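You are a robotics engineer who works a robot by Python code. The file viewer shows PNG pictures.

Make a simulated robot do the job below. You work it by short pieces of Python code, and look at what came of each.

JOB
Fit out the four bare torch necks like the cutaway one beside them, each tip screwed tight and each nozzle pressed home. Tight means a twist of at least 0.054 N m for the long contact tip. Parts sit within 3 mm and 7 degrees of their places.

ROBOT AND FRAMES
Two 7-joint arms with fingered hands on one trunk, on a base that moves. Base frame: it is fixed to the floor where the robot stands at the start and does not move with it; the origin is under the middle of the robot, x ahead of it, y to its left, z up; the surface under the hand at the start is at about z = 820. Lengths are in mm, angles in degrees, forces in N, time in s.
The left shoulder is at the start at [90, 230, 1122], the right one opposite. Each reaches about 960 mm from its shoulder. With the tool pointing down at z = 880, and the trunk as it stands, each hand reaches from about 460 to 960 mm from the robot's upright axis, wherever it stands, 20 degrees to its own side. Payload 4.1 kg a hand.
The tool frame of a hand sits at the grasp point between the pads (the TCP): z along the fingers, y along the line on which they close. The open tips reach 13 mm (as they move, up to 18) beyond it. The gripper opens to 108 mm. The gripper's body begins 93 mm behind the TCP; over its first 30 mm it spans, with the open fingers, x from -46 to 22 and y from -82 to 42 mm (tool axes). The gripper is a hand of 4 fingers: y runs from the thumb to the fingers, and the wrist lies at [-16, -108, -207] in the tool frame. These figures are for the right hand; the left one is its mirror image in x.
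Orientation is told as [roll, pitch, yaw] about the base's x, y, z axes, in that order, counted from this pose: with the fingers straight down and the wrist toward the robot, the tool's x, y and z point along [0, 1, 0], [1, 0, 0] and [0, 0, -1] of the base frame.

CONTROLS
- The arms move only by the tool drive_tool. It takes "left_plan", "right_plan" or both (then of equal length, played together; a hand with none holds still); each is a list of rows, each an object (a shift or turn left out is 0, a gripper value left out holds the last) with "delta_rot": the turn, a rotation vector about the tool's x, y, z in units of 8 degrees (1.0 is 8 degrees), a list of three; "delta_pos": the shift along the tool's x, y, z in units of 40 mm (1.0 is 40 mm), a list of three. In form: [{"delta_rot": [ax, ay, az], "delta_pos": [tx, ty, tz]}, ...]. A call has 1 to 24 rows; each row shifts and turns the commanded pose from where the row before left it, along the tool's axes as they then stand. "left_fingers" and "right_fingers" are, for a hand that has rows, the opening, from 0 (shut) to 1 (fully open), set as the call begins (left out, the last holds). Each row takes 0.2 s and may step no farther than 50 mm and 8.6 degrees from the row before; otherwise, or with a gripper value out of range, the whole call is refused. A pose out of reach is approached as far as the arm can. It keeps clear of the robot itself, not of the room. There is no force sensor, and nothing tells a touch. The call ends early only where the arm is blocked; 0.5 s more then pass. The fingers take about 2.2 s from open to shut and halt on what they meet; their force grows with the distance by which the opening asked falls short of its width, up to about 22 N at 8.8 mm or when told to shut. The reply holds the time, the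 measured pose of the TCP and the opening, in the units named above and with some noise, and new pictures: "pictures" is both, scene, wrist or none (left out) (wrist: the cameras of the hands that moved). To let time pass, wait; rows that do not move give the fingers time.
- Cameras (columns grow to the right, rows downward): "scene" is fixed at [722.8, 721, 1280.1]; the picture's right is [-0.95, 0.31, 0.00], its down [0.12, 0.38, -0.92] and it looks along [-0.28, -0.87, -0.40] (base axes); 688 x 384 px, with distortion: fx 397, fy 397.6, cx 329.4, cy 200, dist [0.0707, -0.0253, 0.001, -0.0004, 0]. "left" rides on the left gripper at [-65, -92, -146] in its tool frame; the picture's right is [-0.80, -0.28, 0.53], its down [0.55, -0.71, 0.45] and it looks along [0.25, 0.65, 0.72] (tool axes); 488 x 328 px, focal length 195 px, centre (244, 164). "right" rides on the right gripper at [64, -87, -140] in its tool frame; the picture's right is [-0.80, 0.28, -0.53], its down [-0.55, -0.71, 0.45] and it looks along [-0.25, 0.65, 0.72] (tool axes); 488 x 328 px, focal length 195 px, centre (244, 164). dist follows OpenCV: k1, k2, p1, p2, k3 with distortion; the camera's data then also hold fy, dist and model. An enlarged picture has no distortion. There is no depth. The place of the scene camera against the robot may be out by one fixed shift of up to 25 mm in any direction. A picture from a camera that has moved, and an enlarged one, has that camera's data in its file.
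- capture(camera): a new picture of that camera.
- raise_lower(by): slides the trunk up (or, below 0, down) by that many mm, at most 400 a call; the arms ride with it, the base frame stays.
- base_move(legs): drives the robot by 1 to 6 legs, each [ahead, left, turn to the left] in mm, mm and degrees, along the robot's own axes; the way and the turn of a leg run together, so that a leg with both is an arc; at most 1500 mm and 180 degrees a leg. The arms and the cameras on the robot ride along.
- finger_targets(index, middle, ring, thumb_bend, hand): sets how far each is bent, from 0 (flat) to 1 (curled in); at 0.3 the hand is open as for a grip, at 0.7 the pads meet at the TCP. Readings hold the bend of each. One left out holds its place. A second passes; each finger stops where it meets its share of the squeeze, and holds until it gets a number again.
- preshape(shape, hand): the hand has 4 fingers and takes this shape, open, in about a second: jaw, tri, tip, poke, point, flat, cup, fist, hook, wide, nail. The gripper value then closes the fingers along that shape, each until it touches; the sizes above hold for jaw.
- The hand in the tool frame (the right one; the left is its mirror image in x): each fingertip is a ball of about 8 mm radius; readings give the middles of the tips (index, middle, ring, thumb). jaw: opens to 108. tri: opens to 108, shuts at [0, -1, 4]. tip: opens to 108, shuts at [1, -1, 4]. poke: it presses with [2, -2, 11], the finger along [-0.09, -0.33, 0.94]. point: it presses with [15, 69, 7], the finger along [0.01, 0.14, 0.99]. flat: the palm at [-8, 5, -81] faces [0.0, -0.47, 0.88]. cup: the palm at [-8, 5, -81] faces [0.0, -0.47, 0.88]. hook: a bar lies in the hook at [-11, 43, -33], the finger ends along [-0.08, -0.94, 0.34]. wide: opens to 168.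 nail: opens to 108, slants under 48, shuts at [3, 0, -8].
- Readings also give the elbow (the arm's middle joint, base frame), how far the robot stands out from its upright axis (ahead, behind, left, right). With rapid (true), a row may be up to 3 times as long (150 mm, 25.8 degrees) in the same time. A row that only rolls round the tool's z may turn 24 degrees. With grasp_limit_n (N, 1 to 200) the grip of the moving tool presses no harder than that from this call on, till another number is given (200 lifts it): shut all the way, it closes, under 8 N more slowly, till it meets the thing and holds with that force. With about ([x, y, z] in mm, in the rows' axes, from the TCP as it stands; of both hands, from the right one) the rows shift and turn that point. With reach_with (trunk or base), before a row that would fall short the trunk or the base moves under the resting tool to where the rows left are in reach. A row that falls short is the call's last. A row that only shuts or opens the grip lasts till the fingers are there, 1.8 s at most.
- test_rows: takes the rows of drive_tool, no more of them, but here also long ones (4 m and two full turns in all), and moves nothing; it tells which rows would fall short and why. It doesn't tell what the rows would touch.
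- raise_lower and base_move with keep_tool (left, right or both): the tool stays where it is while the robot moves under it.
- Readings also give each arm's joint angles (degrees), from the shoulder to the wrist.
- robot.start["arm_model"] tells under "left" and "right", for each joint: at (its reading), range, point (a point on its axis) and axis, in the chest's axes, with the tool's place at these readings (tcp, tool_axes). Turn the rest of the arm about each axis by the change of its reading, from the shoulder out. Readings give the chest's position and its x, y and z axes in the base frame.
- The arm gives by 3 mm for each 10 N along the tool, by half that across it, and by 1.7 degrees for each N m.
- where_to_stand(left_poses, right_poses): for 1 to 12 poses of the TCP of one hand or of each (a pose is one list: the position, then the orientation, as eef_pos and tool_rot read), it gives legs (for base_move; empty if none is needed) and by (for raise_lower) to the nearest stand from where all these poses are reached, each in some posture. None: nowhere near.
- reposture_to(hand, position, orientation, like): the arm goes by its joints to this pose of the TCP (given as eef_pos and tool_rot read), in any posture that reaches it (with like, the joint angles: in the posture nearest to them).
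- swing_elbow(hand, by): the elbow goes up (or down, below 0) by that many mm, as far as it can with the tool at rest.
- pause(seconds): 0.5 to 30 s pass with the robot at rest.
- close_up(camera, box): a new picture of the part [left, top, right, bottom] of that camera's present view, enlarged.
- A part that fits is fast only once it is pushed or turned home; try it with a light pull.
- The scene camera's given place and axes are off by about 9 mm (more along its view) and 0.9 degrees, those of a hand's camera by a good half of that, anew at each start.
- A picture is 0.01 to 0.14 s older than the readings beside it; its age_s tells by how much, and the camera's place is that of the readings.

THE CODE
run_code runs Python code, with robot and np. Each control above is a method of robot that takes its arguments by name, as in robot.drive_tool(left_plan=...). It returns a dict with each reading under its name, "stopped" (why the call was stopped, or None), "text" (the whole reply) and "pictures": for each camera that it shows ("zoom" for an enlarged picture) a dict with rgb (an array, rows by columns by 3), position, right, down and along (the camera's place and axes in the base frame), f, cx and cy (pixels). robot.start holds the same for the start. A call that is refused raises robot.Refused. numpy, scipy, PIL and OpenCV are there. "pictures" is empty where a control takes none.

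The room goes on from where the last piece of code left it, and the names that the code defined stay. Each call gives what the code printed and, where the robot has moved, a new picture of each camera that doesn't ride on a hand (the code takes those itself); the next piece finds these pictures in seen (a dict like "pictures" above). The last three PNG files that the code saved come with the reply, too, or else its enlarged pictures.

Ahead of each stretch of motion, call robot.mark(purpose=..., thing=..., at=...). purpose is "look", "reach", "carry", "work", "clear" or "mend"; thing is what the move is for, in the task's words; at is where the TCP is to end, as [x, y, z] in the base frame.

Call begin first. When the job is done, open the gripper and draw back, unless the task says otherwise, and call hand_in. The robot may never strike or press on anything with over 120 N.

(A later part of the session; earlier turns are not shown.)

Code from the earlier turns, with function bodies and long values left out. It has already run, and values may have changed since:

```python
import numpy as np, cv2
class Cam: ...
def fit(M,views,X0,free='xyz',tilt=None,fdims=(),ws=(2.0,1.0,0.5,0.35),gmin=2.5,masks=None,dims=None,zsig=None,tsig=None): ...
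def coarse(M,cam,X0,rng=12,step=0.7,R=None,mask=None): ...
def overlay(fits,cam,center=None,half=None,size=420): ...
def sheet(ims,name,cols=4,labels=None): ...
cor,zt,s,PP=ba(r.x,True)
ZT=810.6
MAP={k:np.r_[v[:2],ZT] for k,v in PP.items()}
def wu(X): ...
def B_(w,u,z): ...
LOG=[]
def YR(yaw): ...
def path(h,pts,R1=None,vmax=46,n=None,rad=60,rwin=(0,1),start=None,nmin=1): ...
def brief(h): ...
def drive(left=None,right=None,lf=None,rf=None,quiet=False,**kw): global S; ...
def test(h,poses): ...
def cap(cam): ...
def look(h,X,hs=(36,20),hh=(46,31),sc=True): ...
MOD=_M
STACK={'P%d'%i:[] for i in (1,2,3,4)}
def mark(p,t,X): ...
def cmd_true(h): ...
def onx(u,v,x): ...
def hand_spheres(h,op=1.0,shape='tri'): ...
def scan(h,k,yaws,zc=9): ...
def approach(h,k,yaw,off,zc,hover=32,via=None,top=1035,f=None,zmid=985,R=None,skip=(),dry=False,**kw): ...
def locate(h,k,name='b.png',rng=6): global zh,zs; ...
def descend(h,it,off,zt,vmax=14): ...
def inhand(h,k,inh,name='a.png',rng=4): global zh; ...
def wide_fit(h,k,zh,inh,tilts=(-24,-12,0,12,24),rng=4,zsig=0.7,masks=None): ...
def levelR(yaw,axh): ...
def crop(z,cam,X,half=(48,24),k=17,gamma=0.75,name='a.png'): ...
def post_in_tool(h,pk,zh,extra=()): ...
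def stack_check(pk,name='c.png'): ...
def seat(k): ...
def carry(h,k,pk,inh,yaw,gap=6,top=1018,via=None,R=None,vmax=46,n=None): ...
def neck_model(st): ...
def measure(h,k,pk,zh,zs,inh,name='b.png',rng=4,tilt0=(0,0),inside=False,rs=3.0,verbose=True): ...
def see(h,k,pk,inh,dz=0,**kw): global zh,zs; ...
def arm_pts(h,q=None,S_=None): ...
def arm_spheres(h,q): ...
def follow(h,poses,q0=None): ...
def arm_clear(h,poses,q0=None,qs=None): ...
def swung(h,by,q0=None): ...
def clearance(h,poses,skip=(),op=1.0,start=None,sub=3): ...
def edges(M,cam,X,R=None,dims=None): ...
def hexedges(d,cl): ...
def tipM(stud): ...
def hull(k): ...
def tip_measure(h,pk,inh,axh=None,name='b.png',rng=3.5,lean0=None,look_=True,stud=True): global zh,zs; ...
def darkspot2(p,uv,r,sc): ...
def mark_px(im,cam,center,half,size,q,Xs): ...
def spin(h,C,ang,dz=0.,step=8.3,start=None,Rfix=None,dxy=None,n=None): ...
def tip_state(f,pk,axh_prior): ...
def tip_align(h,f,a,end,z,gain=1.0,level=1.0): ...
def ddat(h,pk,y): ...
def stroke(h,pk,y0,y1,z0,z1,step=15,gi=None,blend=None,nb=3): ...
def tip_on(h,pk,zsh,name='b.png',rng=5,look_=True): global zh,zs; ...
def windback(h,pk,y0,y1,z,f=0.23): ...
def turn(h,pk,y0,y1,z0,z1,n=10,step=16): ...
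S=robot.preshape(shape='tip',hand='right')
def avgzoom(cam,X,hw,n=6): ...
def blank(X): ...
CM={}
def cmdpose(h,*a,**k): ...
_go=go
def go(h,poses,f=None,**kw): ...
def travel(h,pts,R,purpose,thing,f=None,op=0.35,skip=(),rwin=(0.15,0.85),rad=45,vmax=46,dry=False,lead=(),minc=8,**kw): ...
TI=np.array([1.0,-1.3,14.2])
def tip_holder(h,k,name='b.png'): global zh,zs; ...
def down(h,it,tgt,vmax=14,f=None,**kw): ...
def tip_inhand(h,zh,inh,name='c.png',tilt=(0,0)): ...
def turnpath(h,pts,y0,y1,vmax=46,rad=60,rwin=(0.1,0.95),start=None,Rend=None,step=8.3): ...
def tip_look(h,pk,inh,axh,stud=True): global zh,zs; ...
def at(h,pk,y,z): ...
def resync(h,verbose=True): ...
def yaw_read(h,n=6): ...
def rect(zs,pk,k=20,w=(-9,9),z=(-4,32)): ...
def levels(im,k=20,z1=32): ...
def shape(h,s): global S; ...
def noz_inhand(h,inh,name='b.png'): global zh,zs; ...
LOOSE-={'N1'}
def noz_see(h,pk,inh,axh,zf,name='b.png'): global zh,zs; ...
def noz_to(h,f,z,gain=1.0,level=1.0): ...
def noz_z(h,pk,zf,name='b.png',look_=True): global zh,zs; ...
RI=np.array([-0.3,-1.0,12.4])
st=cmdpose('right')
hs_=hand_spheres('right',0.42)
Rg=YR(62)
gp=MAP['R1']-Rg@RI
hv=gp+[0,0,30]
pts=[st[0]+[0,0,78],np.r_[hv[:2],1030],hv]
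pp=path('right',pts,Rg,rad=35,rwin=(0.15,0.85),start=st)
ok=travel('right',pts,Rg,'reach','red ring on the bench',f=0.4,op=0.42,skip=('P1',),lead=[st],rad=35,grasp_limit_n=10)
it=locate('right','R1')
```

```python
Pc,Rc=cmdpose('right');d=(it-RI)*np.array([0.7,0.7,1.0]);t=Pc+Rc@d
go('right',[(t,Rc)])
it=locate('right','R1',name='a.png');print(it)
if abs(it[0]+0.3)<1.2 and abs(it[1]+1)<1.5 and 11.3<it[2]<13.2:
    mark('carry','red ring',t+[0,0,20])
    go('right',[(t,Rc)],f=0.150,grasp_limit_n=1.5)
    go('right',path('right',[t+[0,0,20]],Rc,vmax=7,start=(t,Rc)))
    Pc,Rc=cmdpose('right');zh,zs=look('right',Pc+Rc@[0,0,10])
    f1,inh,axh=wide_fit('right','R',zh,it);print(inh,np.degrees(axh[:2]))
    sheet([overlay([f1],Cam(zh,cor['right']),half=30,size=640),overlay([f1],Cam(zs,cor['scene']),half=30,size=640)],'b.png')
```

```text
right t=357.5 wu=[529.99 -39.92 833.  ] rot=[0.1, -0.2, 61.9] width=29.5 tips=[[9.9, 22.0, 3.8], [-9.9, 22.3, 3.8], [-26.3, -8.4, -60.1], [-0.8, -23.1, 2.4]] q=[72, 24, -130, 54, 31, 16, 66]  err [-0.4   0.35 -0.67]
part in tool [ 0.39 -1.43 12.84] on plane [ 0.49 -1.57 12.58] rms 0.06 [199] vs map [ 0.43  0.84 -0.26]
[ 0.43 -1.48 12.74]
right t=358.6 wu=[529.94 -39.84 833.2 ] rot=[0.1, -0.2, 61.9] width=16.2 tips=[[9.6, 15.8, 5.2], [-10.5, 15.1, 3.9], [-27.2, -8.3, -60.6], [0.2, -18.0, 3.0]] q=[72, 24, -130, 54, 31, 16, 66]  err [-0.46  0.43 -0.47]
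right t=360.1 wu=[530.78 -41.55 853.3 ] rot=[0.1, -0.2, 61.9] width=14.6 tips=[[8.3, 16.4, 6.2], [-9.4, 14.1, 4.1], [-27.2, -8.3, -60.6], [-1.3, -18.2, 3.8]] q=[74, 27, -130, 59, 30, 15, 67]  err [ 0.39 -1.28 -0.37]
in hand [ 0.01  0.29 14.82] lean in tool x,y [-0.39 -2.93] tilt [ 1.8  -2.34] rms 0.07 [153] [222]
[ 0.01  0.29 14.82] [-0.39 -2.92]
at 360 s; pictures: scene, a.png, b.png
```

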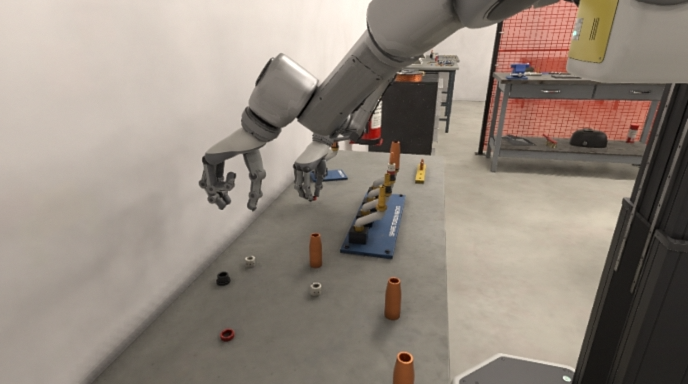

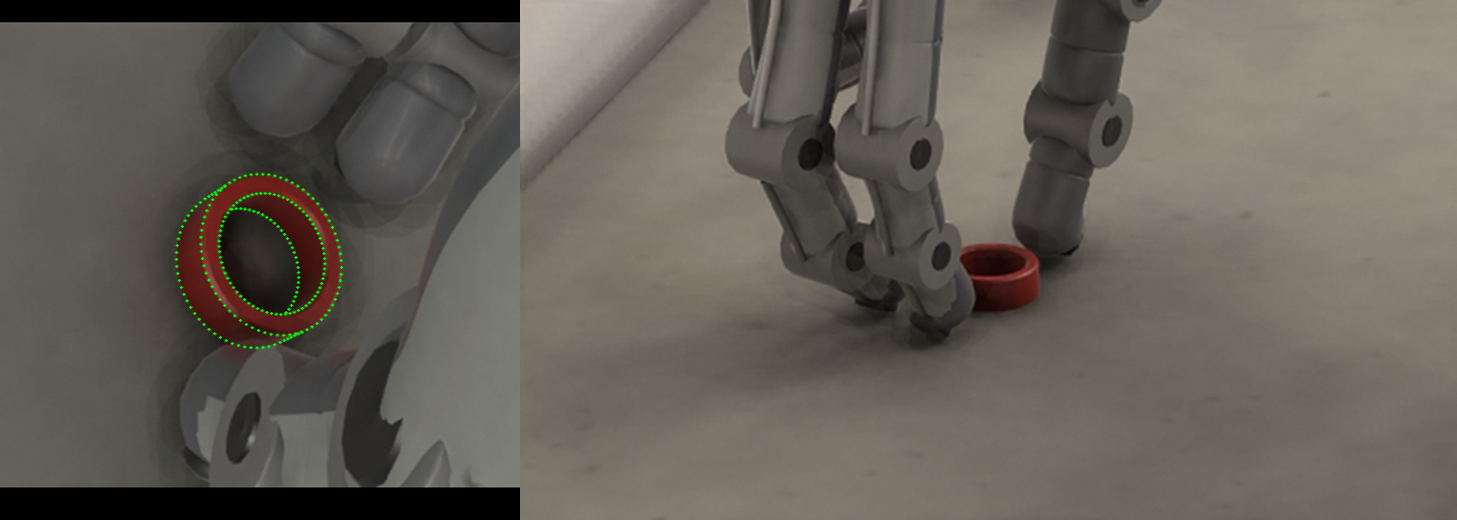

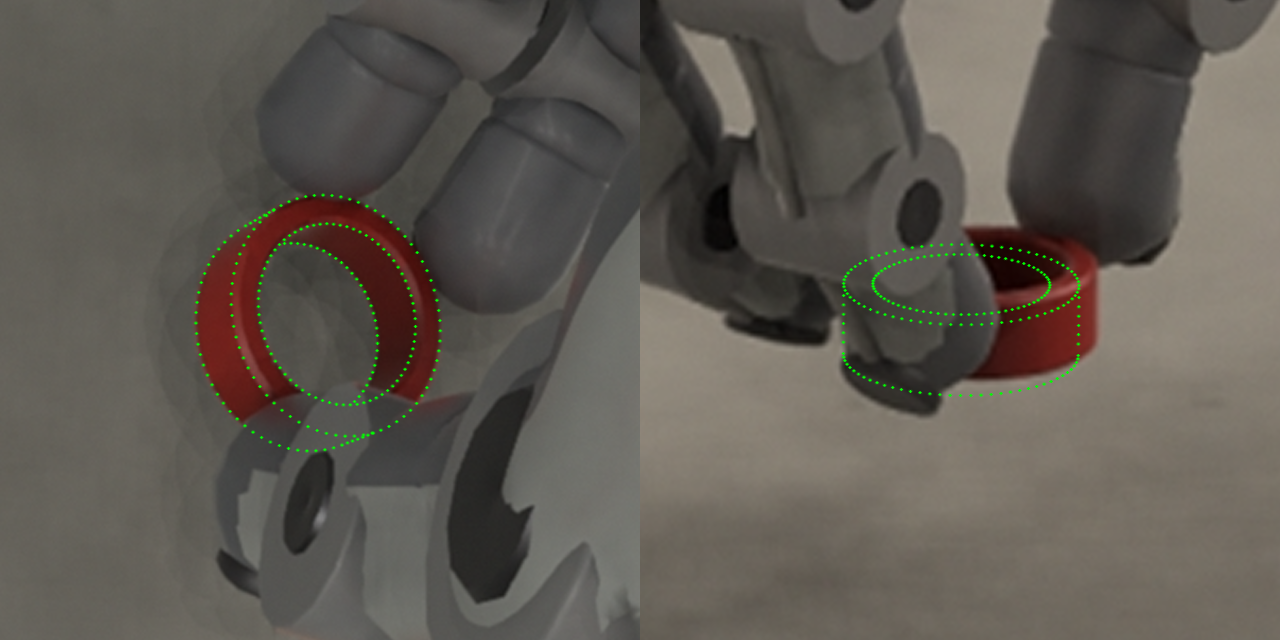

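```python
LOOSE-={'R1'}
r=stack_check('P3');print(r if not isinstance(r,dict) else '')
inh=np.array([0.5,-0.4,13.5])
Rg=levelR(25,axh);st=cmdpose('right');hv=MAP['P3']+[0,0,7]-Rg@inh
ok=travel('right',[st[0]+[0,0,110],B_(400,20,1012),hv+[0,0,16],hv],Rg,'carry','red ring onto the third neck',op=0.2,rad=60,vmax=24)
if ok: f=see('right','R','P3',inh,dz=4)
```

```text
P3 K z -45.06 rms 0.12 [107]
None
rows 18 clear [('P3', (9.7, 0)), ('P2', (39.7, 37)), ('P4', (58.3, 0)), ('P3n', (60.3, 0))] every row is in reach
right t=364.2 wu=[303.44  64.99 990.  ] rot=[-0.2, 2.9, 24.8] width=14.6 tips=[[8.3, 16.4, 6.2], [-9.4, 14.1, 4.1], [-27.2, -8.3, -60.6], [-1.3, -18.2, 3.8]] q=[84, 32, -117, 124, 21, -64, 114]  err [-3.01 -0.18 -2.28]
 part-post (w,u,z) [-3.32  0.92  6.32] lean [ 0.63 -1.  ] hand [ 0.62 -1.01] scene [ 0.89 -2.99] rms 0.09 0.11 [136] [81] 
 in hand [-0.    0.39 15.3 ] gap 0.01 single [-3.04  0.88  6.07] neck [ 1.97 -0.53 -3.25] 0.14 [199]
at 364 s; pictures: scene, c.png, b.png
```

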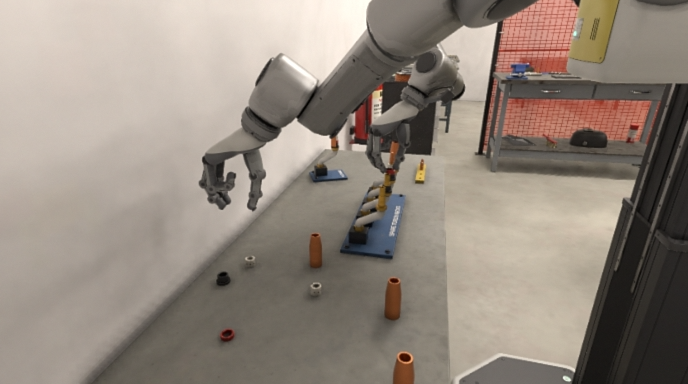

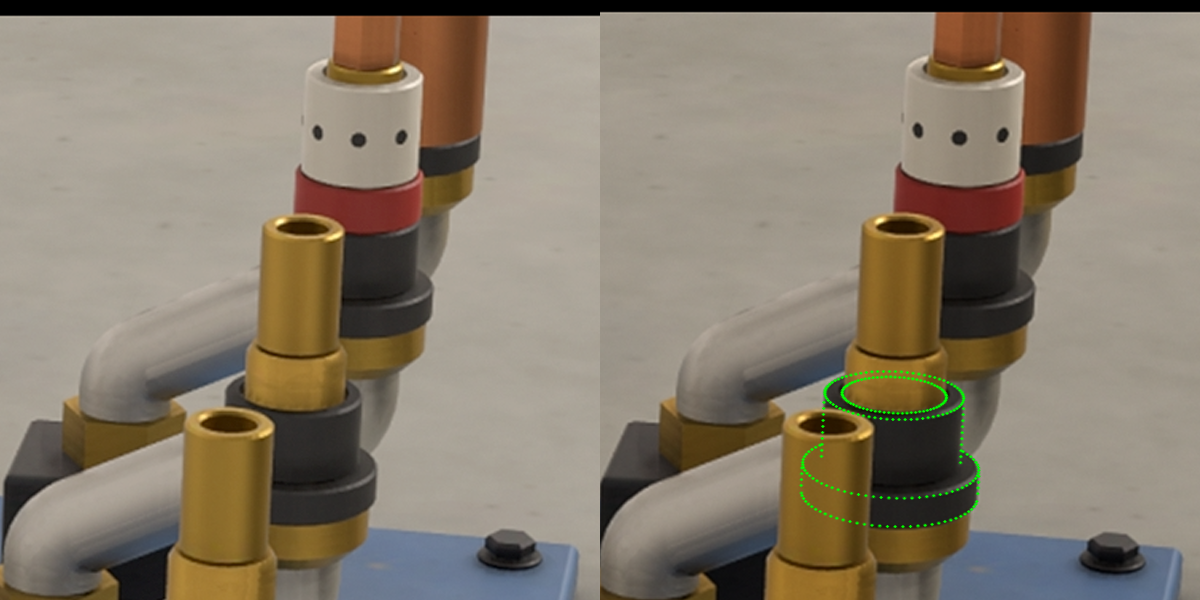

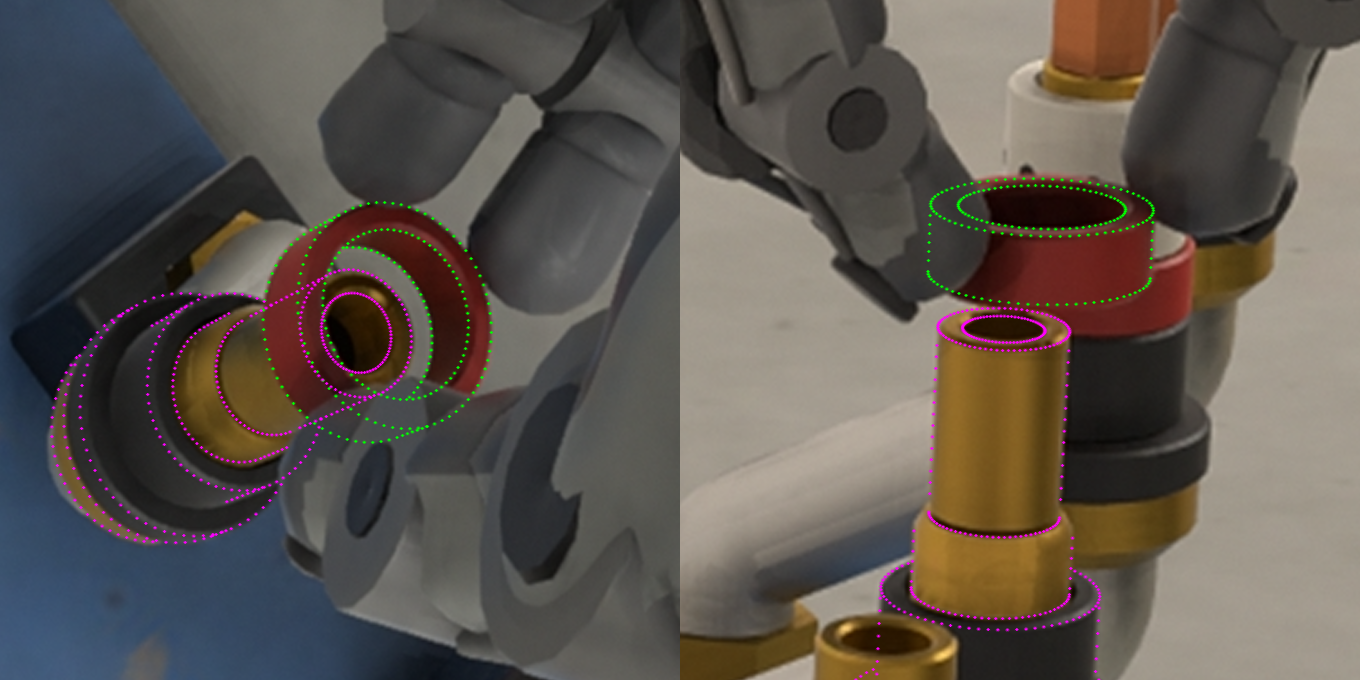

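```python
t,R=noz_to('right',f,2.0,gain=0.85,level=0.7);st=cmdpose('right')
mark('carry','red ring onto the third neck',t)
go('right',path('right',[t],R,vmax=4,start=st))
f=see('right','R','P3',f['inh'],dz=2)
```

```text
right t=365.5 wu=[308.09  64.73 987.3 ] rot=[-1.2, 2.7, 24.9] width=14.6 tips=[[8.3, 16.4, 6.2], [-9.4, 14.1, 4.1], [-27.2, -8.3, -60.6], [-1.3, -18.2, 3.8]] q=[84, 32, -117, 123, 21, -64, 113]  err [-1.06  0.15 -0.66]
 part-post (w,u,z) [0.37 0.48 2.42] lean [ 0.4  -0.04] hand [ 0.29 -0.05] scene [ 1.07 -1.95] rms 0.07 0.12 [139] [77] 
 in hand [-0.1   0.51 15.46] gap 0.37 single [1.03 0.43 2.19] neck [ 1.16  0.09 -3.15] 0.13 [214]
at 366 s; pictures: scene, b.png
```

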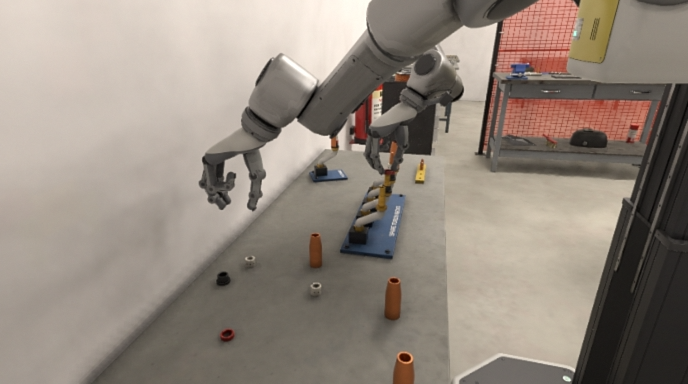

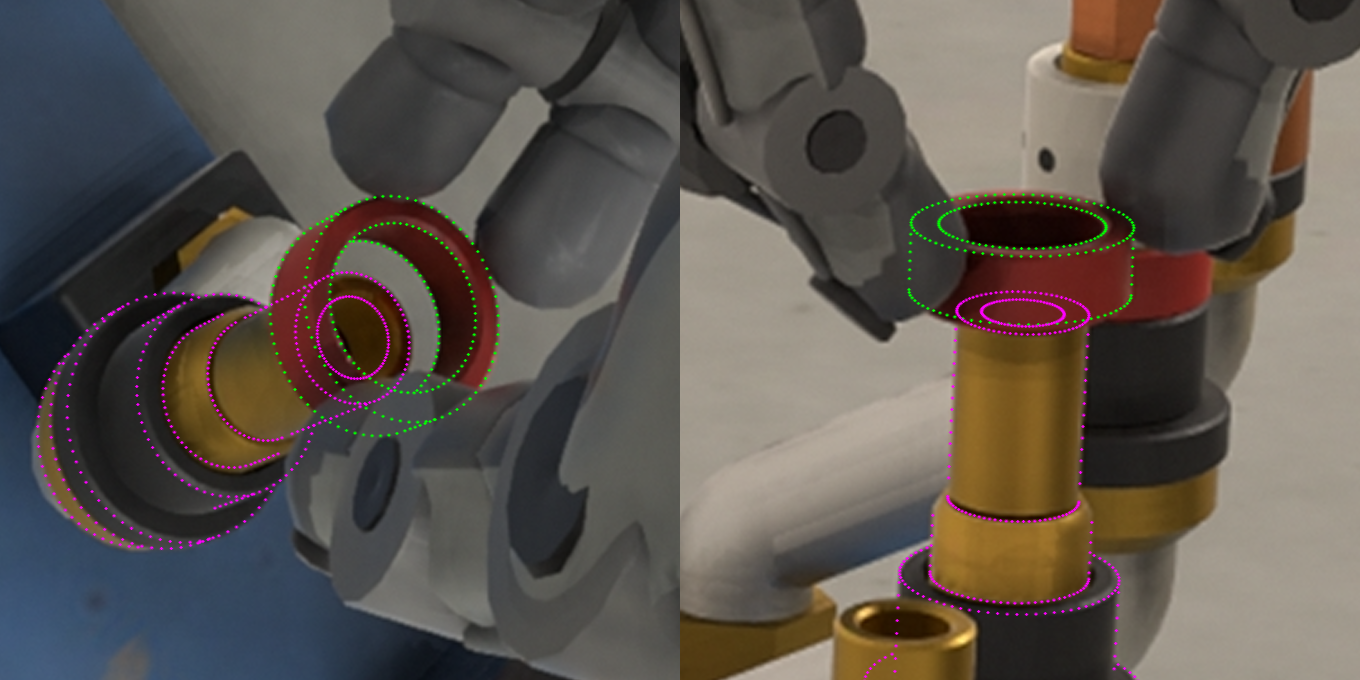

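```python
t,R=noz_to('right',f,-17,gain=0.7,level=0);st=cmdpose('right')
mark('carry','red ring onto the third neck',t)
go('right',path('right',[t],R,vmax=6,start=st))
f=see('right','R','P3',f['inh'],dz=-10,inside=True)
```

```text
right t=366.9 wu=[309.19  62.23 967.6 ] rot=[-1.2, 2.7, 24.9] width=15.5 tips=[[8.7, 16.1, 3.2], [-9.3, 15.9, 4.2], [-26.8, -7.4, -59.8], [0.2, -17.5, 3.0]] q=[82, 30, -118, 121, 19, -63, 114]  err [ 0.3  -2.   -0.94]
 part-post (w,u,z) [  0.08  -0.46 -24.66] lean [ 1.3  -1.46] hand [ 1.26 -1.46] scene [ 1.32 -0.49] rms 0.12 0.14 [38] [78] 
 in hand [ 2.24 -1.77 17.61] gap 2.7 single [  2.81  -0.58 -24.53] neck [-2.32  0.33  2.28] 0.12 [180]
at 367 s; pictures: scene, b.png
```

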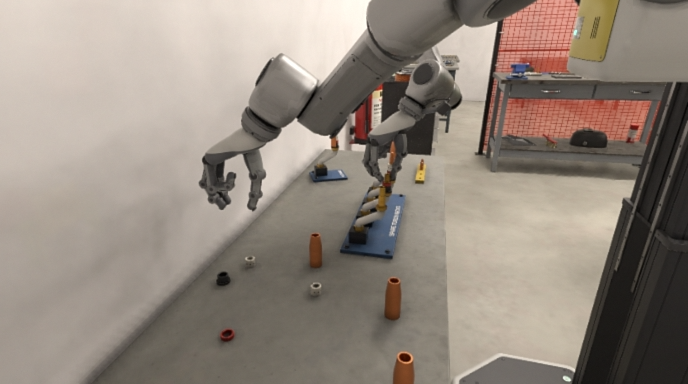

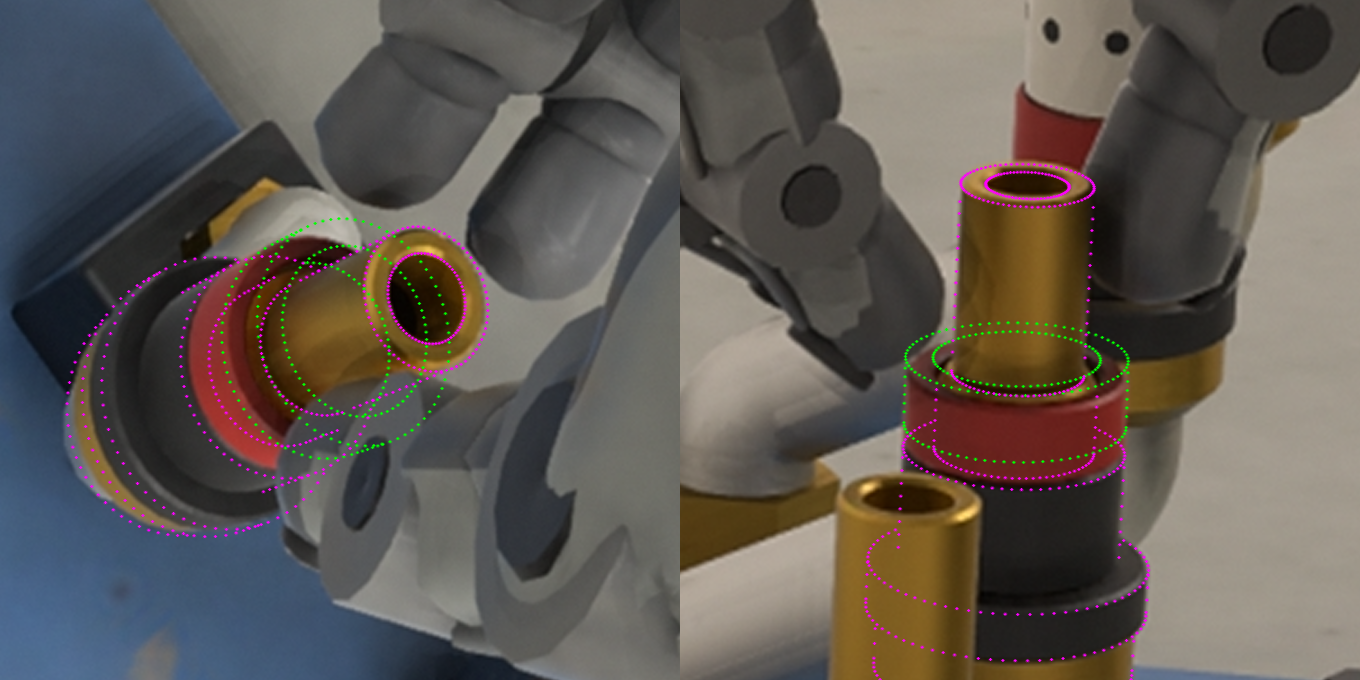

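```python
STACK['P3'].append('R') if 'R' not in STACK['P3'] else None
stack_check('P3')
```

```text
P3 K z -45.14 rms 0.15 [67]
P3 R z -27.12 rms 0.14 [136]
at 367 s; pictures: c.png
```

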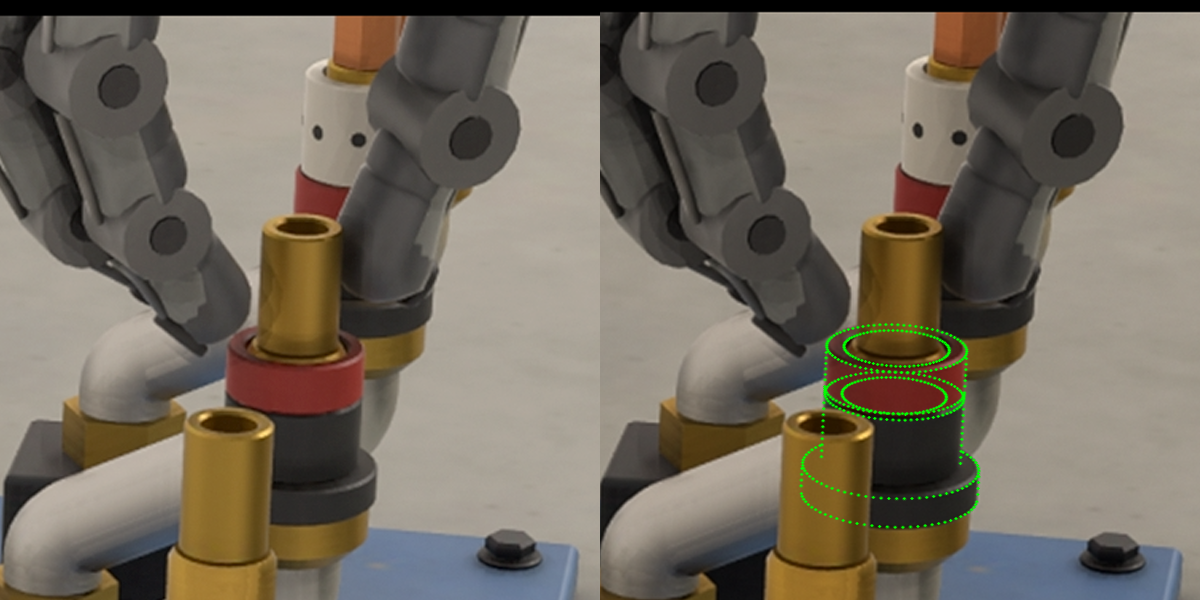

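```python
ims=[];NEW={}
for k in ['W3','K3','R2','W4','N2','N3','N4']:
    M=MOD[k[0]];X0=np.r_[MAP[k][:2],ZT];hgt={'N':36}.get(k[0],8)
    p0=cap('scene');c0=Cam(p0,cor['scene']);c=c0.proj(X0+[0,0,hgt]);hw=(75,42) if k[0]=='N' else (40,22.5)
    box=[float(np.clip(c[0]-hw[0],0,688-2*hw[0])),float(np.clip(c[1]-hw[1],0,384-2*hw[1]))];box+=[box[0]+2*hw[0],box[1]+2*hw[1]]
    z=robot.close_up(camera='scene',box=box)['pictures']['zoom'];cs=Cam(z,cor['scene'])
    uv,s=coarse(M,cs,X0,rng=10,step=0.5);f_=fit(M,[cs],cs.onz(*uv,ZT),free='xy',gmin=1.8)
    NEW[k]=f_['X'];print(k,wu(f_['X']),'vs map',wu(f_['X']-MAP[k]),round(f_['rms'],2),f_['n']);ims.append(overlay([f_],cs,size=360))
sheet(ims,'a.png',cols=4,labels=list(NEW))
print(brief('left'),wu(cmd_true('left')[0]))
```

```text
W3 [565.83 303.81 821.33] vs map [ 0.28 -0.25 -0.03] 0.09 [196]
K3 [592.12 374.06 821.33] vs map [ 0.31 -0.16  0.01] 0.09 [247]
R2 [506.91 515.36 821.33] vs map [ 0.02 -0.16  0.02] 0.06 [213]
W4 [398.76 365.88 821.33] vs map [ 0.04 -0.25 -0.03] 0.08 [206]
N2 [428.37 267.31 821.33] vs map [-0.14  0.6   0.02] 0.14 [255]
N3 [248.98 393.61 821.33] vs map [ 0.03 -1.09  0.  ] 0.07 [255]
N4 [216.63 564.78 821.33] vs map [-5.94 -6.66  6.53] 0.05 [190]
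left t=366.9 wu=[ 541.55  376.72 1000.7 ] rot=[0.0, 0.0, 0.1] width=39.3 tips=[[-9.0, 26.5, 3.4], [10.6, 27.1, 3.3], [27.1, -7.3, -61.0], [2.4, -28.0, 3.0]] q=[64, 64, -92, 95, 38, -40, 77]  [ 540.22  374.86 1000.17]
at 367 s; pictures: scene, a.png
```

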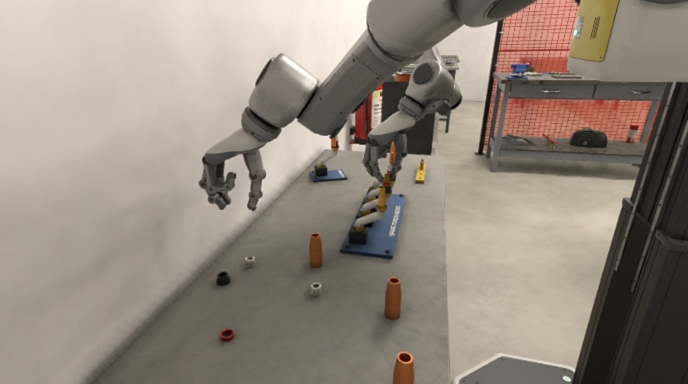

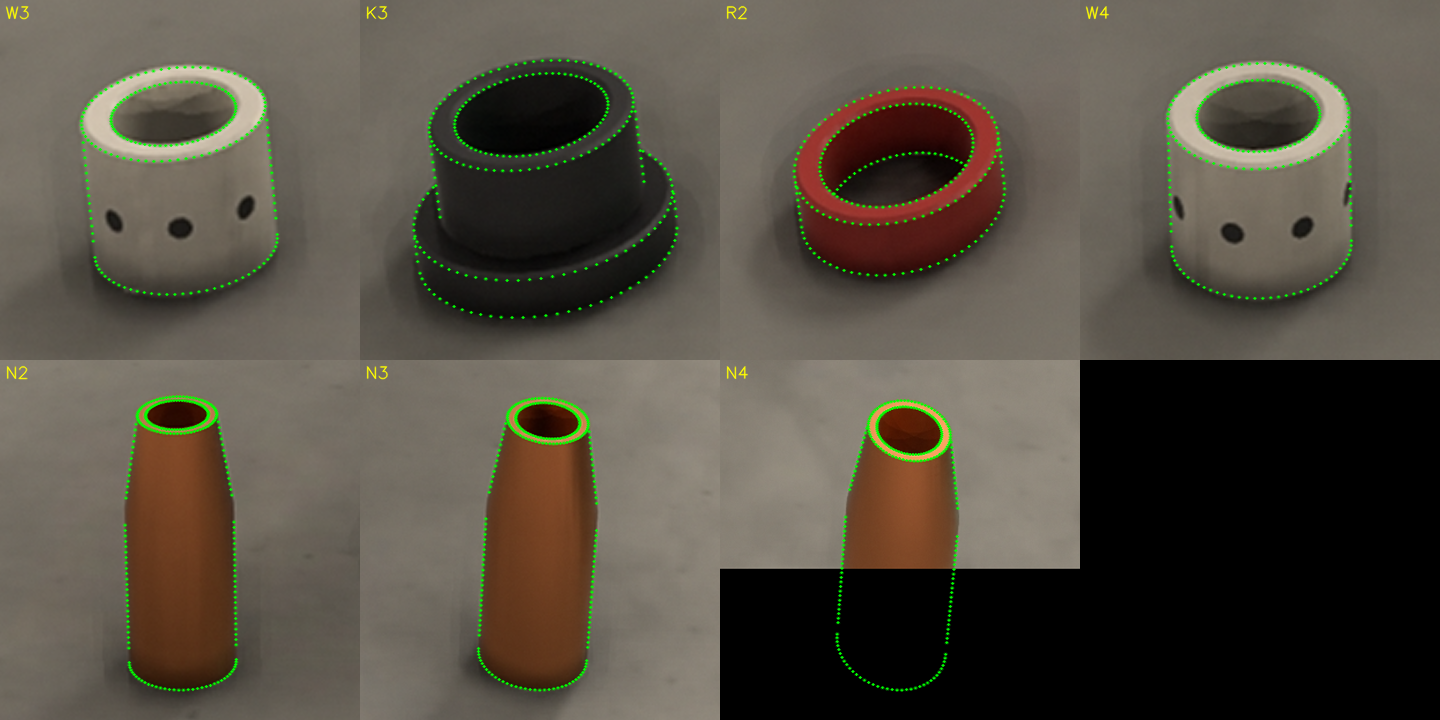

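```python
MAP['N4']=NEW['N4']
resync('left',False)
WI={'left':np.array([0,-1.2,14.2]),'right':np.array([0,-1.2,14.2])}
stl=cmdpose('left')
for y in (-60,-30,0,20,40):
    Rg=YR(y);gp=MAP['W3']-Rg@WI['left'];hv=gp+[0,0,32]
    pp=path('left',[hv+[0,0,50],hv],Rg,rad=40,rwin=(0,0.85),start=stl)+path('left',[gp],Rg,start=(hv,Rg))
    print(y,len(pp),test('left',pp)[:22],clearance('left',pp,op=0.36,start=stl,skip=('W3',))[:4])
str_=cmdpose('right');Rg=YR(30);hvr=MAP['T3']-Rg@TI+[0,0,32]
ptsr=[str_[0]+[0,0,85],B_(240,-150,1050),hvr+[0,0,70],hvr]
pp=path('right',ptsr,Rg,rad=45,start=str_);print(len(pp),test('right',pp)[:22],clearance('right',pp,op=0.3,start=str_,skip=('P3',))[:4])
```

```text
-60 13 every row is in reach
 [('wall', (31.7, 45)), ('K3', (33.7, 37)), ('arm:wall', (78.0, 0)), ('N2', (95.1, 57))]
-30 8 every row is in reach
 [('wall', (29.3, 19)), ('K3', (42.4, 31)), ('N2', (69.8, 57)), ('arm:N2', (96.5, 0))]
0 8 every row is in reach
 [('wall', (27.6, 19)), ('K3', (34.0, 27)), ('N2', (67.6, 41)), ('arm:N2', (72.3, 0))]
20 8 every row is in reach
 [('K3', (25.1, 15)), ('wall', (34.0, 19)), ('N2', (64.2, 41)), ('arm:N2', (66.9, 0))]
40 10 every row is in reach
 [('K3', (15.9, 15)), ('wall', (42.3, 7)), ('N2', (68.2, 41)), ('arm:N2', (70.8, 0))]
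17 every row is in reach
 [('T3', (9.6, 34)), ('T4', (24.1, 34)), ('P2', (34.7, 12)), ('P1', (36.9, 12))]
at 367 s; pictures: scene
```

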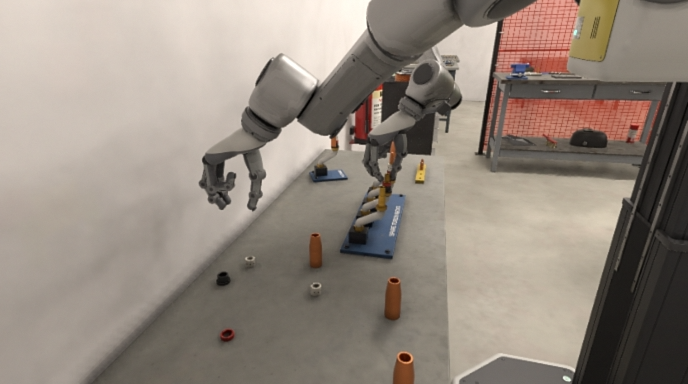

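```python
def both(pl,pr,lf=None,rf=None,**kw):
    r=drive(left=pl,right=pr,lf=lf,rf=rf,**kw)
    if not r['stopped']:
        CM['left']=(len(LOG),pl[-1]);CM['right']=(len(LOG),pr[-1])
    return r
def go(h,poses,f=None,**kw):
    o='left' if h=='right' else 'right';keep=CM.get(o);ok=keep is not None and keep[0]==len(LOG)
    r=_go(h,poses,f=f,**kw)
    if not r['stopped']: CM[h]=(len(LOG),poses[-1])
    if ok: CM[o]=(len(LOG),keep[1])
    return r
def shape(h,s):
    global S
    keep={o:cmdpose(o) for o in ('left','right')}
    S=robot.preshape(shape=s,hand=h);LOG.append(({},{},{k:v for k,v in S.items() if k!='pictures'}))
    for o in keep: CM[o]=(len(LOG),keep[o])
    print(brief(h))
resync('right')
TI=np.array([0.2,2.3,14.2]);str_=cmdpose('right');Rg=YR(30);hvr=MAP['T3']-Rg@TI+[0,0,34]
pr=path('right',[str_[0]+[0,0,85],B_(240,-150,1050),hvr+[0,0,70],hvr],Rg,rad=45,start=str_)
Rl=YR(-10);hvl=MAP['W3']-Rl@WI['left']+[0,0,34]
pl=path('left',[hvl+[0,0,50],hvl],Rl,rad=40,rwin=(0,0.85),start=stl,n=len(pr))
print(clearance('left',pl,op=0.36,start=stl)[:3],clearance('right',pr,op=0.3,start=str_,skip=('P3',))[:3])
mark('reach','white diffuser (left hand) and third contact tip (right hand)',hvl)
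both(pl,pr,lf=0.33,rf=0.28,grasp_limit_n=8)
it=locate('left','W3')
```

```text
true command - mine [-0.01 -0.25 -1.01] [-0.04 -0.12 -0.06]
[('W3', (19.7, 34)), ('wall', (26.6, 19)), ('K3', (48.0, 12))] [('T3', (11.6, 0)), ('T4', (25.6, 34)), ('P2', (34.2, 12))]
left t=371.7 wu=[566.21 303.97 869.7 ] rot=[0.1, 0.1, -9.9] width=36.2 tips=[[-8.9, 24.6, 4.0], [9.8, 25.6, 4.4], [26.6, -7.7, -60.0], [2.5, -26.2, 3.3]] q=[57, 46, -93, 73, 32, -27, 72]  err [-0.53  0.12  0.14]
right t=371.7 wu=[ 236.38 -415.91  882.3 ] rot=[0.1, 0.2, 30.2] width=27.5 tips=[[8.8, 23.0, 4.3], [-9.8, 23.2, 3.5], [-26.8, -7.4, -59.8], [-0.8, -22.9, 3.3]] q=[7, 84, -61, 99, -42, 4, 107]  err [-0.06 -1.66  0.83]
part in tool [-0.51 -1.56 46.22] on plane [ 0.57 -0.14 49.22] rms 0.06 [200] vs map [-1.05 -1.04  3.  ]
at 372 s; pictures: scene, b.png
```

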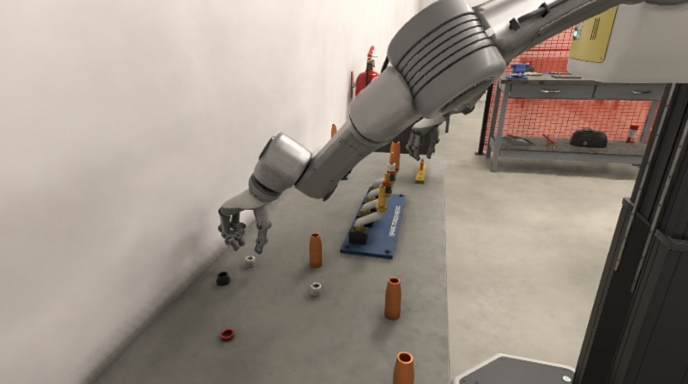

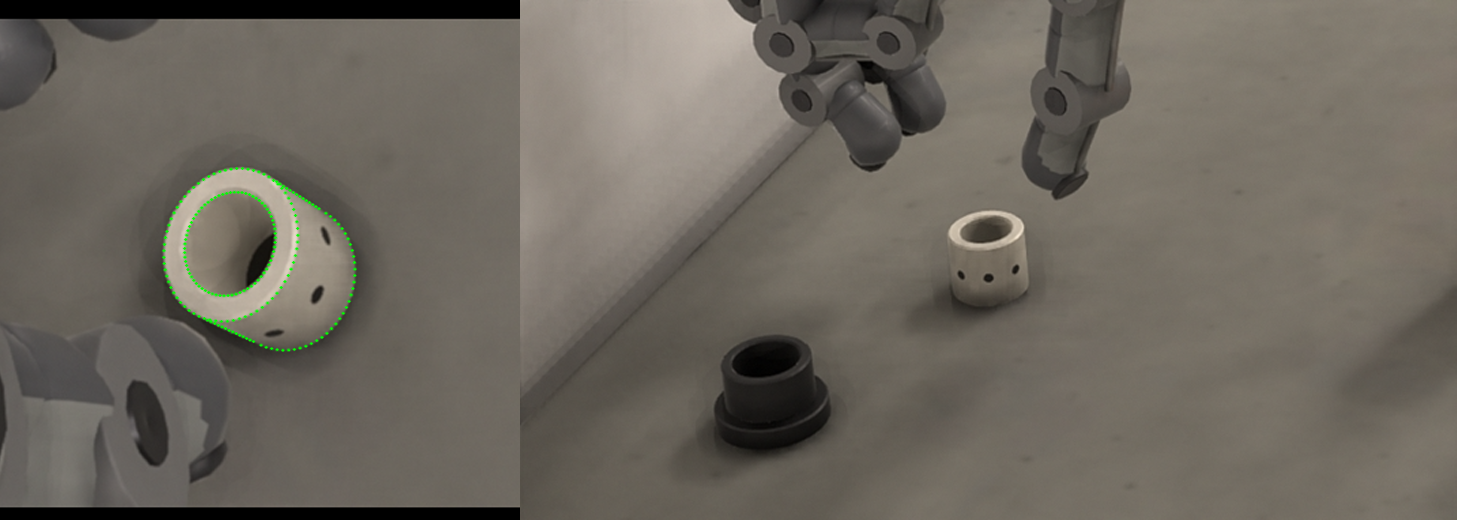

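```python
print(it)
mark('reach','white diffuser',MAP['W3']+[0,0,14])
down('left',(0,-0.9,47.0),WI['left'],vmax=12,f=0.30)
it=locate('left','W3')
```

```text
[-0.08 -0.99 47.42]
left t=372.9 wu=[568.26 305.03 835.3 ] rot=[0.1, 0.2, -9.8] width=31.9 tips=[[-8.9, 23.8, 3.4], [10.5, 23.5, 5.3], [26.6, -7.7, -60.0], [2.2, -25.2, 2.9]] q=[54, 42, -93, 66, 32, -24, 71]  err [ 1.23  1.23 -1.46]
part in tool [-1.11 -3.11 12.2 ] on plane [-0.1  -1.79 14.53] rms 0.06 [201] vs map [ 0.24 -2.38  2.33]
at 373 s; pictures: scene, b.png
```

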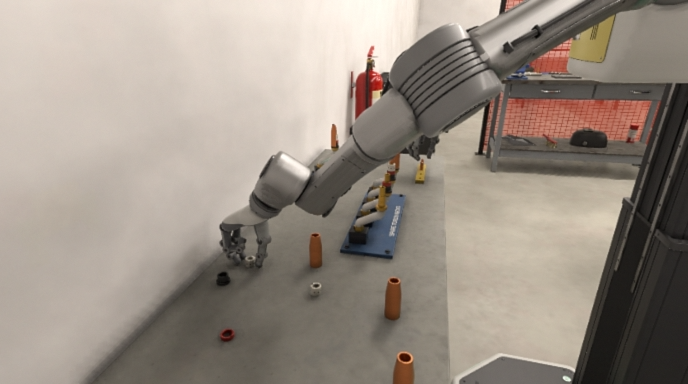

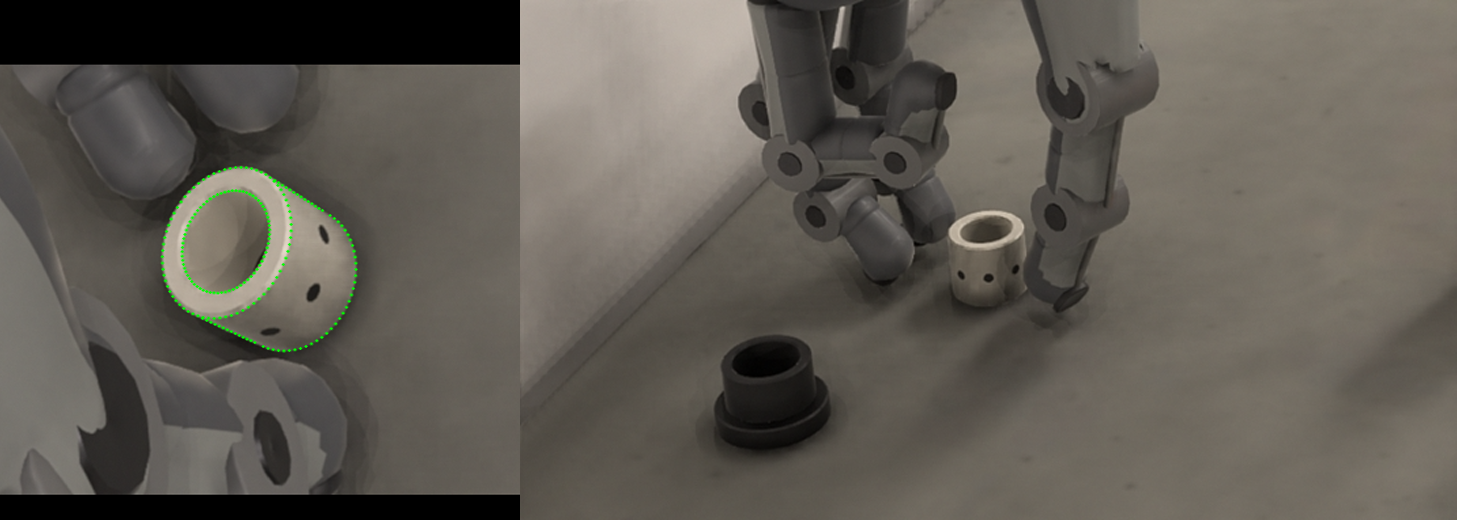

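```python
st=cmdpose('left')
mark('carry','white diffuser',st[0]+[0,0,22])
go('left',[st],f=0,grasp_limit_n=6)
go('left',path('left',[st[0]+[0,0,22]],st[1],vmax=8,start=st))
Pc,Rc=cmdpose('left');zh,zs=look('left',Pc+Rc@[0,0,6])
f1,inh,axh=wide_fit('left','W',zh,np.array([-0.5,-1.8,13.3]))
sheet([overlay([f1],Cam(zh,cor['left']),half=30,size=640),overlay([f1],Cam(zs,cor['scene']),half=30,size=640)],'b.png')
LOOSE-={'W3'}
def view_gap(h,pp,X):
    q=follow(h,pp)[-1];C,r=arm_spheres(h,q);C=np.array(C);o=Cam(zs,cor['scene']).o;d=(X-o)/np.linalg.norm(X-o)
    t=(C-o)@d;return round(float(np.min(np.linalg.norm(C-o-t[:,None]*d,axis=1)-r)),0),np.round(q)
st=cmdpose('left')
for y in (-70,-45,-20,0,20):
    Rg=levelR(y,axh);hv=MAP['P3']+[0,0,6]-Rg@inh
    pp=path('left',[st[0]+[0,0,120],B_(400,130,1015),hv+[0,0,18],hv],Rg,rad=60,rwin=(0.15,0.85),start=st)
    try: vg=view_gap('left',pp,MAP['P3'])
    except Exception as e: vg=repr(e)
    print(y,len(pp),test('left',pp)[:22],clearance('left',pp,op=0.2,start=st)[:3],vg)
```

```text
left t=374.2 wu=[568.37 304.86 835.5 ] rot=[0.1, 0.1, -9.9] width=13.5 tips=[[-8.5, 15.4, 4.4], [8.8, 12.4, 4.0], [27.4, -7.6, -61.8], [0.3, -15.1, 2.5]] q=[54, 42, -93, 66, 32, -24, 71]  err [ 1.33  1.06 -1.26]
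left t=375.7 wu=[566.91 304.18 859.5 ] rot=[0.1, 0.1, -9.9] width=11.2 tips=[[-9.5, 14.5, 5.3], [9.2, 11.2, 4.6], [27.5, -5.3, -70.7], [0.3, -15.1, 2.5]] q=[56, 44, -92, 70, 32, -26, 71]  err [-0.13  0.38  0.74]
in hand [-1.41 -1.62 12.69] lean in tool x,y [-1.2   1.81] tilt [2.21 0.49] rms 0.05 [148] [207]
-70 13 every row is in reach
 [('P3', (6.8, 34)), ('wall', (27.3, 19)), ('P2', (38.9, 5))] ValueError('too many values to unpack (expected 2)')
-45 13 every row is in reach
 [('P3', (6.8, 34)), ('wall', (27.3, 19)), ('K3', (45.2, 12))] ValueError('too many values to unpack (expected 2)')
-20 13 every row is in reach
 [('P3', (6.8, 34)), ('wall', (27.3, 19)), ('K3', (45.2, 12))] ValueError('too many values to unpack (expected 2)')
0 13 every row is in reach
 [('P3', (6.8, 34)), ('wall', (27.3, 19)), ('K3', (45.2, 12))] ValueError('too many values to unpack (expected 2)')
20 13 every row is in reach
 [('P3', (6.8, 34)), ('wall', (27.3, 19)), ('K3', (45.2, 12))] ValueError('too many values to unpack (expected 2)')
at 376 s; pictures: scene, b.png
```

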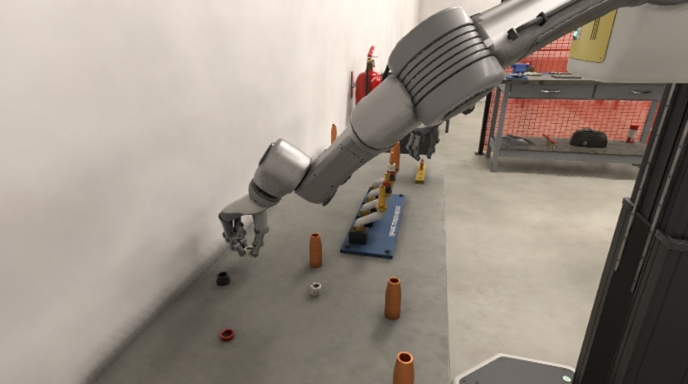

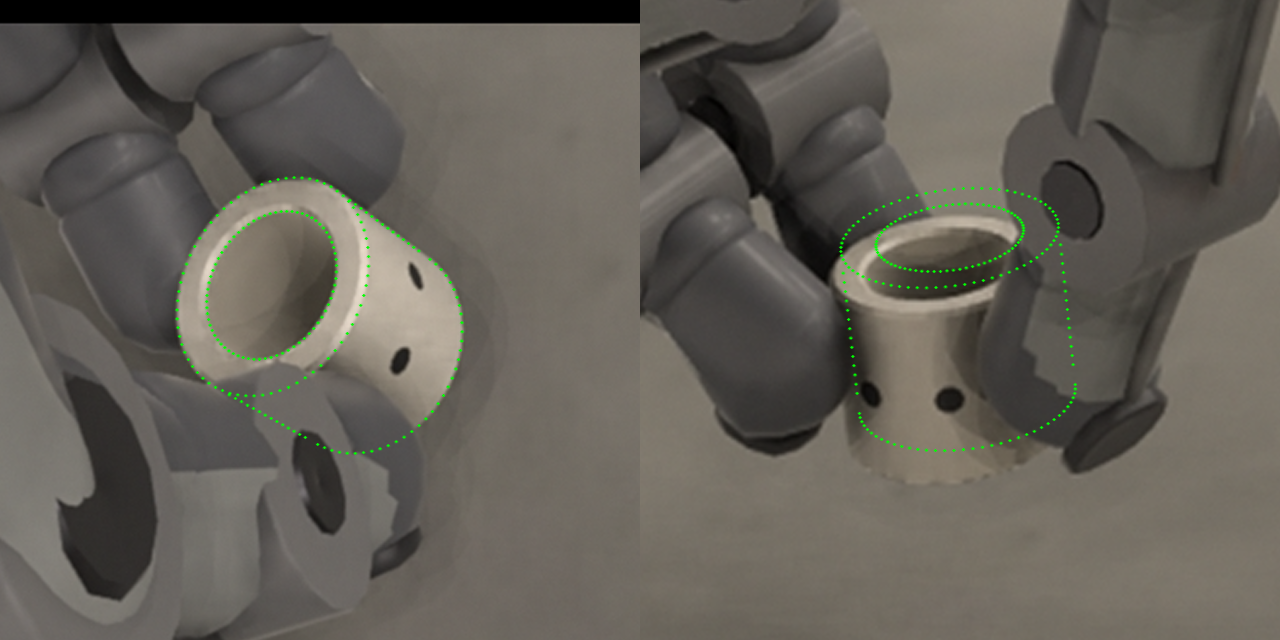

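```python
def view_gap(h,pp,X):
    q=follow(h,pp)[-1];sp=arm_spheres(h,q);C=np.array([s[0] for s in sp]);r=np.array([s[1] for s in sp]);o=Cam(zs,cor['scene']).o;d=(X-o)/np.linalg.norm(X-o)
    t=(C-o)@d;return round(float(np.min(np.linalg.norm(C-o-t[:,None]*d,axis=1)-r)),0),np.round(q)
inh=np.array([-0.5,-0.5,14.8])
for y in (-70,-45,-20,0,20):
    Rg=levelR(y,axh);hv=MAP['P3']+[0,0,6]-Rg@inh
    pp=path('left',[st[0]+[0,0,120],B_(400,130,1015),hv+[0,0,18],hv],Rg,rad=60,rwin=(0.15,0.85),start=st)
    print(y,view_gap('left',pp,MAP['P3']))
```

```text
Traceback (most recent call last):
  File "code183", line 8, in <module>
    print(y,view_gap('left',pp,MAP['P3']))
            ~~~~~~~~^^^^^^^^^^^^^^^^^^^^^
  File "code183", line 2, in view_gap
    q=follow(h,pp)[-1];sp=arm_spheres(h,q);C=np.array([s[0] for s in sp]);r=np.array([s[1] for s in sp]);o=Cam(zs,cor['scene']).o;d=(X-o)/np.linalg.norm(X-o)
                                             ~~~~~~~~^^^^^^^^^^^^^^^^^^^^
ValueError: setting an array element with a sequence. The requested array has an inhomogeneous shape after 1 dimensions. The detected shape was (3,) + inhomogeneous part.
at 376 s; pictures: none, as the robot has not moved
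```

```python
sp=arm_spheres('left',np.array(S['left_joint angles'],float));print([np.shape(s) for s in sp])
def view_gap(h,pp,X):
    q=follow(h,pp)[-1];sp=arm_spheres(h,q);C=np.array(sp[0]);r=np.array(sp[1]);o=Cam(zs,cor['scene']).o;d=(X-o)/np.linalg.norm(X-o)
    t=(C-o)@d;return round(float(np.min(np.linalg.norm(C-o-t[:,None]*d,axis=1)-r)),0),np.round(q)
for y in (-70,-45,-20,0,20):
    Rg=levelR(y,axh);hv=MAP['P3']+[0,0,6]-Rg@inh
    pp=path('left',[st[0]+[0,0,120],B_(400,130,1015),hv+[0,0,18],hv],Rg,rad=60,rwin=(0.15,0.85),start=st)
    print(y,view_gap('left',pp,MAP['P3']))
```

```text
[(38, 3), (38,), (3,)]
-70 (113.0, array([  70.,   51., -103.,  123.,   31.,  -29.,   47.]))
-45 (104.0, array([ 61.,  49., -96., 127.,  16., -52.,  73.]))
-20 (83.0, array([ 58.,  43., -95., 129.,  12., -76.,  95.]))
0 (75.0, array([ 58.,  36., -94., 129.,  14., -94., 111.]))
20 (76.0, array([  59.,   30.,  -93.,  126.,   23., -109.,  129.]))
at 376 s; pictures: none, as the robot has not moved
```

```python
Rg=levelR(-15,axh);hv=MAP['P3']+[0,0,7]-Rg@inh
ok=travel('left',[st[0]+[0,0,120],B_(400,130,1015),hv+[0,0,18],hv],Rg,'carry','white diffuser onto the third neck',op=0.2,rad=60,vmax=40,minc=5)
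if ok: f=see('left','W','P3',np.array([-1.4,-1.6,12.7]),dz=6,rng=5,rs=4)
```

```text
rows 15 clear [('P3', (10.0, 34)), ('wall', (27.3, 19)), ('K3', (44.9, 12)), ('P4', (52.6, 34))] every row is in reach
left t=379.2 wu=[305.68  65.93 993.7 ] rot=[-0.9, -1.6, -14.9] width=12.7 tips=[[-9.4, 13.4, 3.7], [9.2, 11.2, 4.6], [27.4, -3.9, -71.2], [0.3, -15.1, 2.5]] q=[59, 41, -96, 129, 12, -80, 100]  err [0.15 0.08 0.09]
 part-post (w,u,z) [-0.66 -2.9   7.67] lean [0.72 1.76] hand [1.08 1.8 ] scene [0.39 1.48] rms 0.06 0.14 [151] [136] 
 in hand [-2.35 -2.08 12.28] gap 0.06 single [-0.76 -2.95  7.83] neck [ 0.16 -0.87  1.58] 0.12 [253]
at 379 s; pictures: scene, b.png
```

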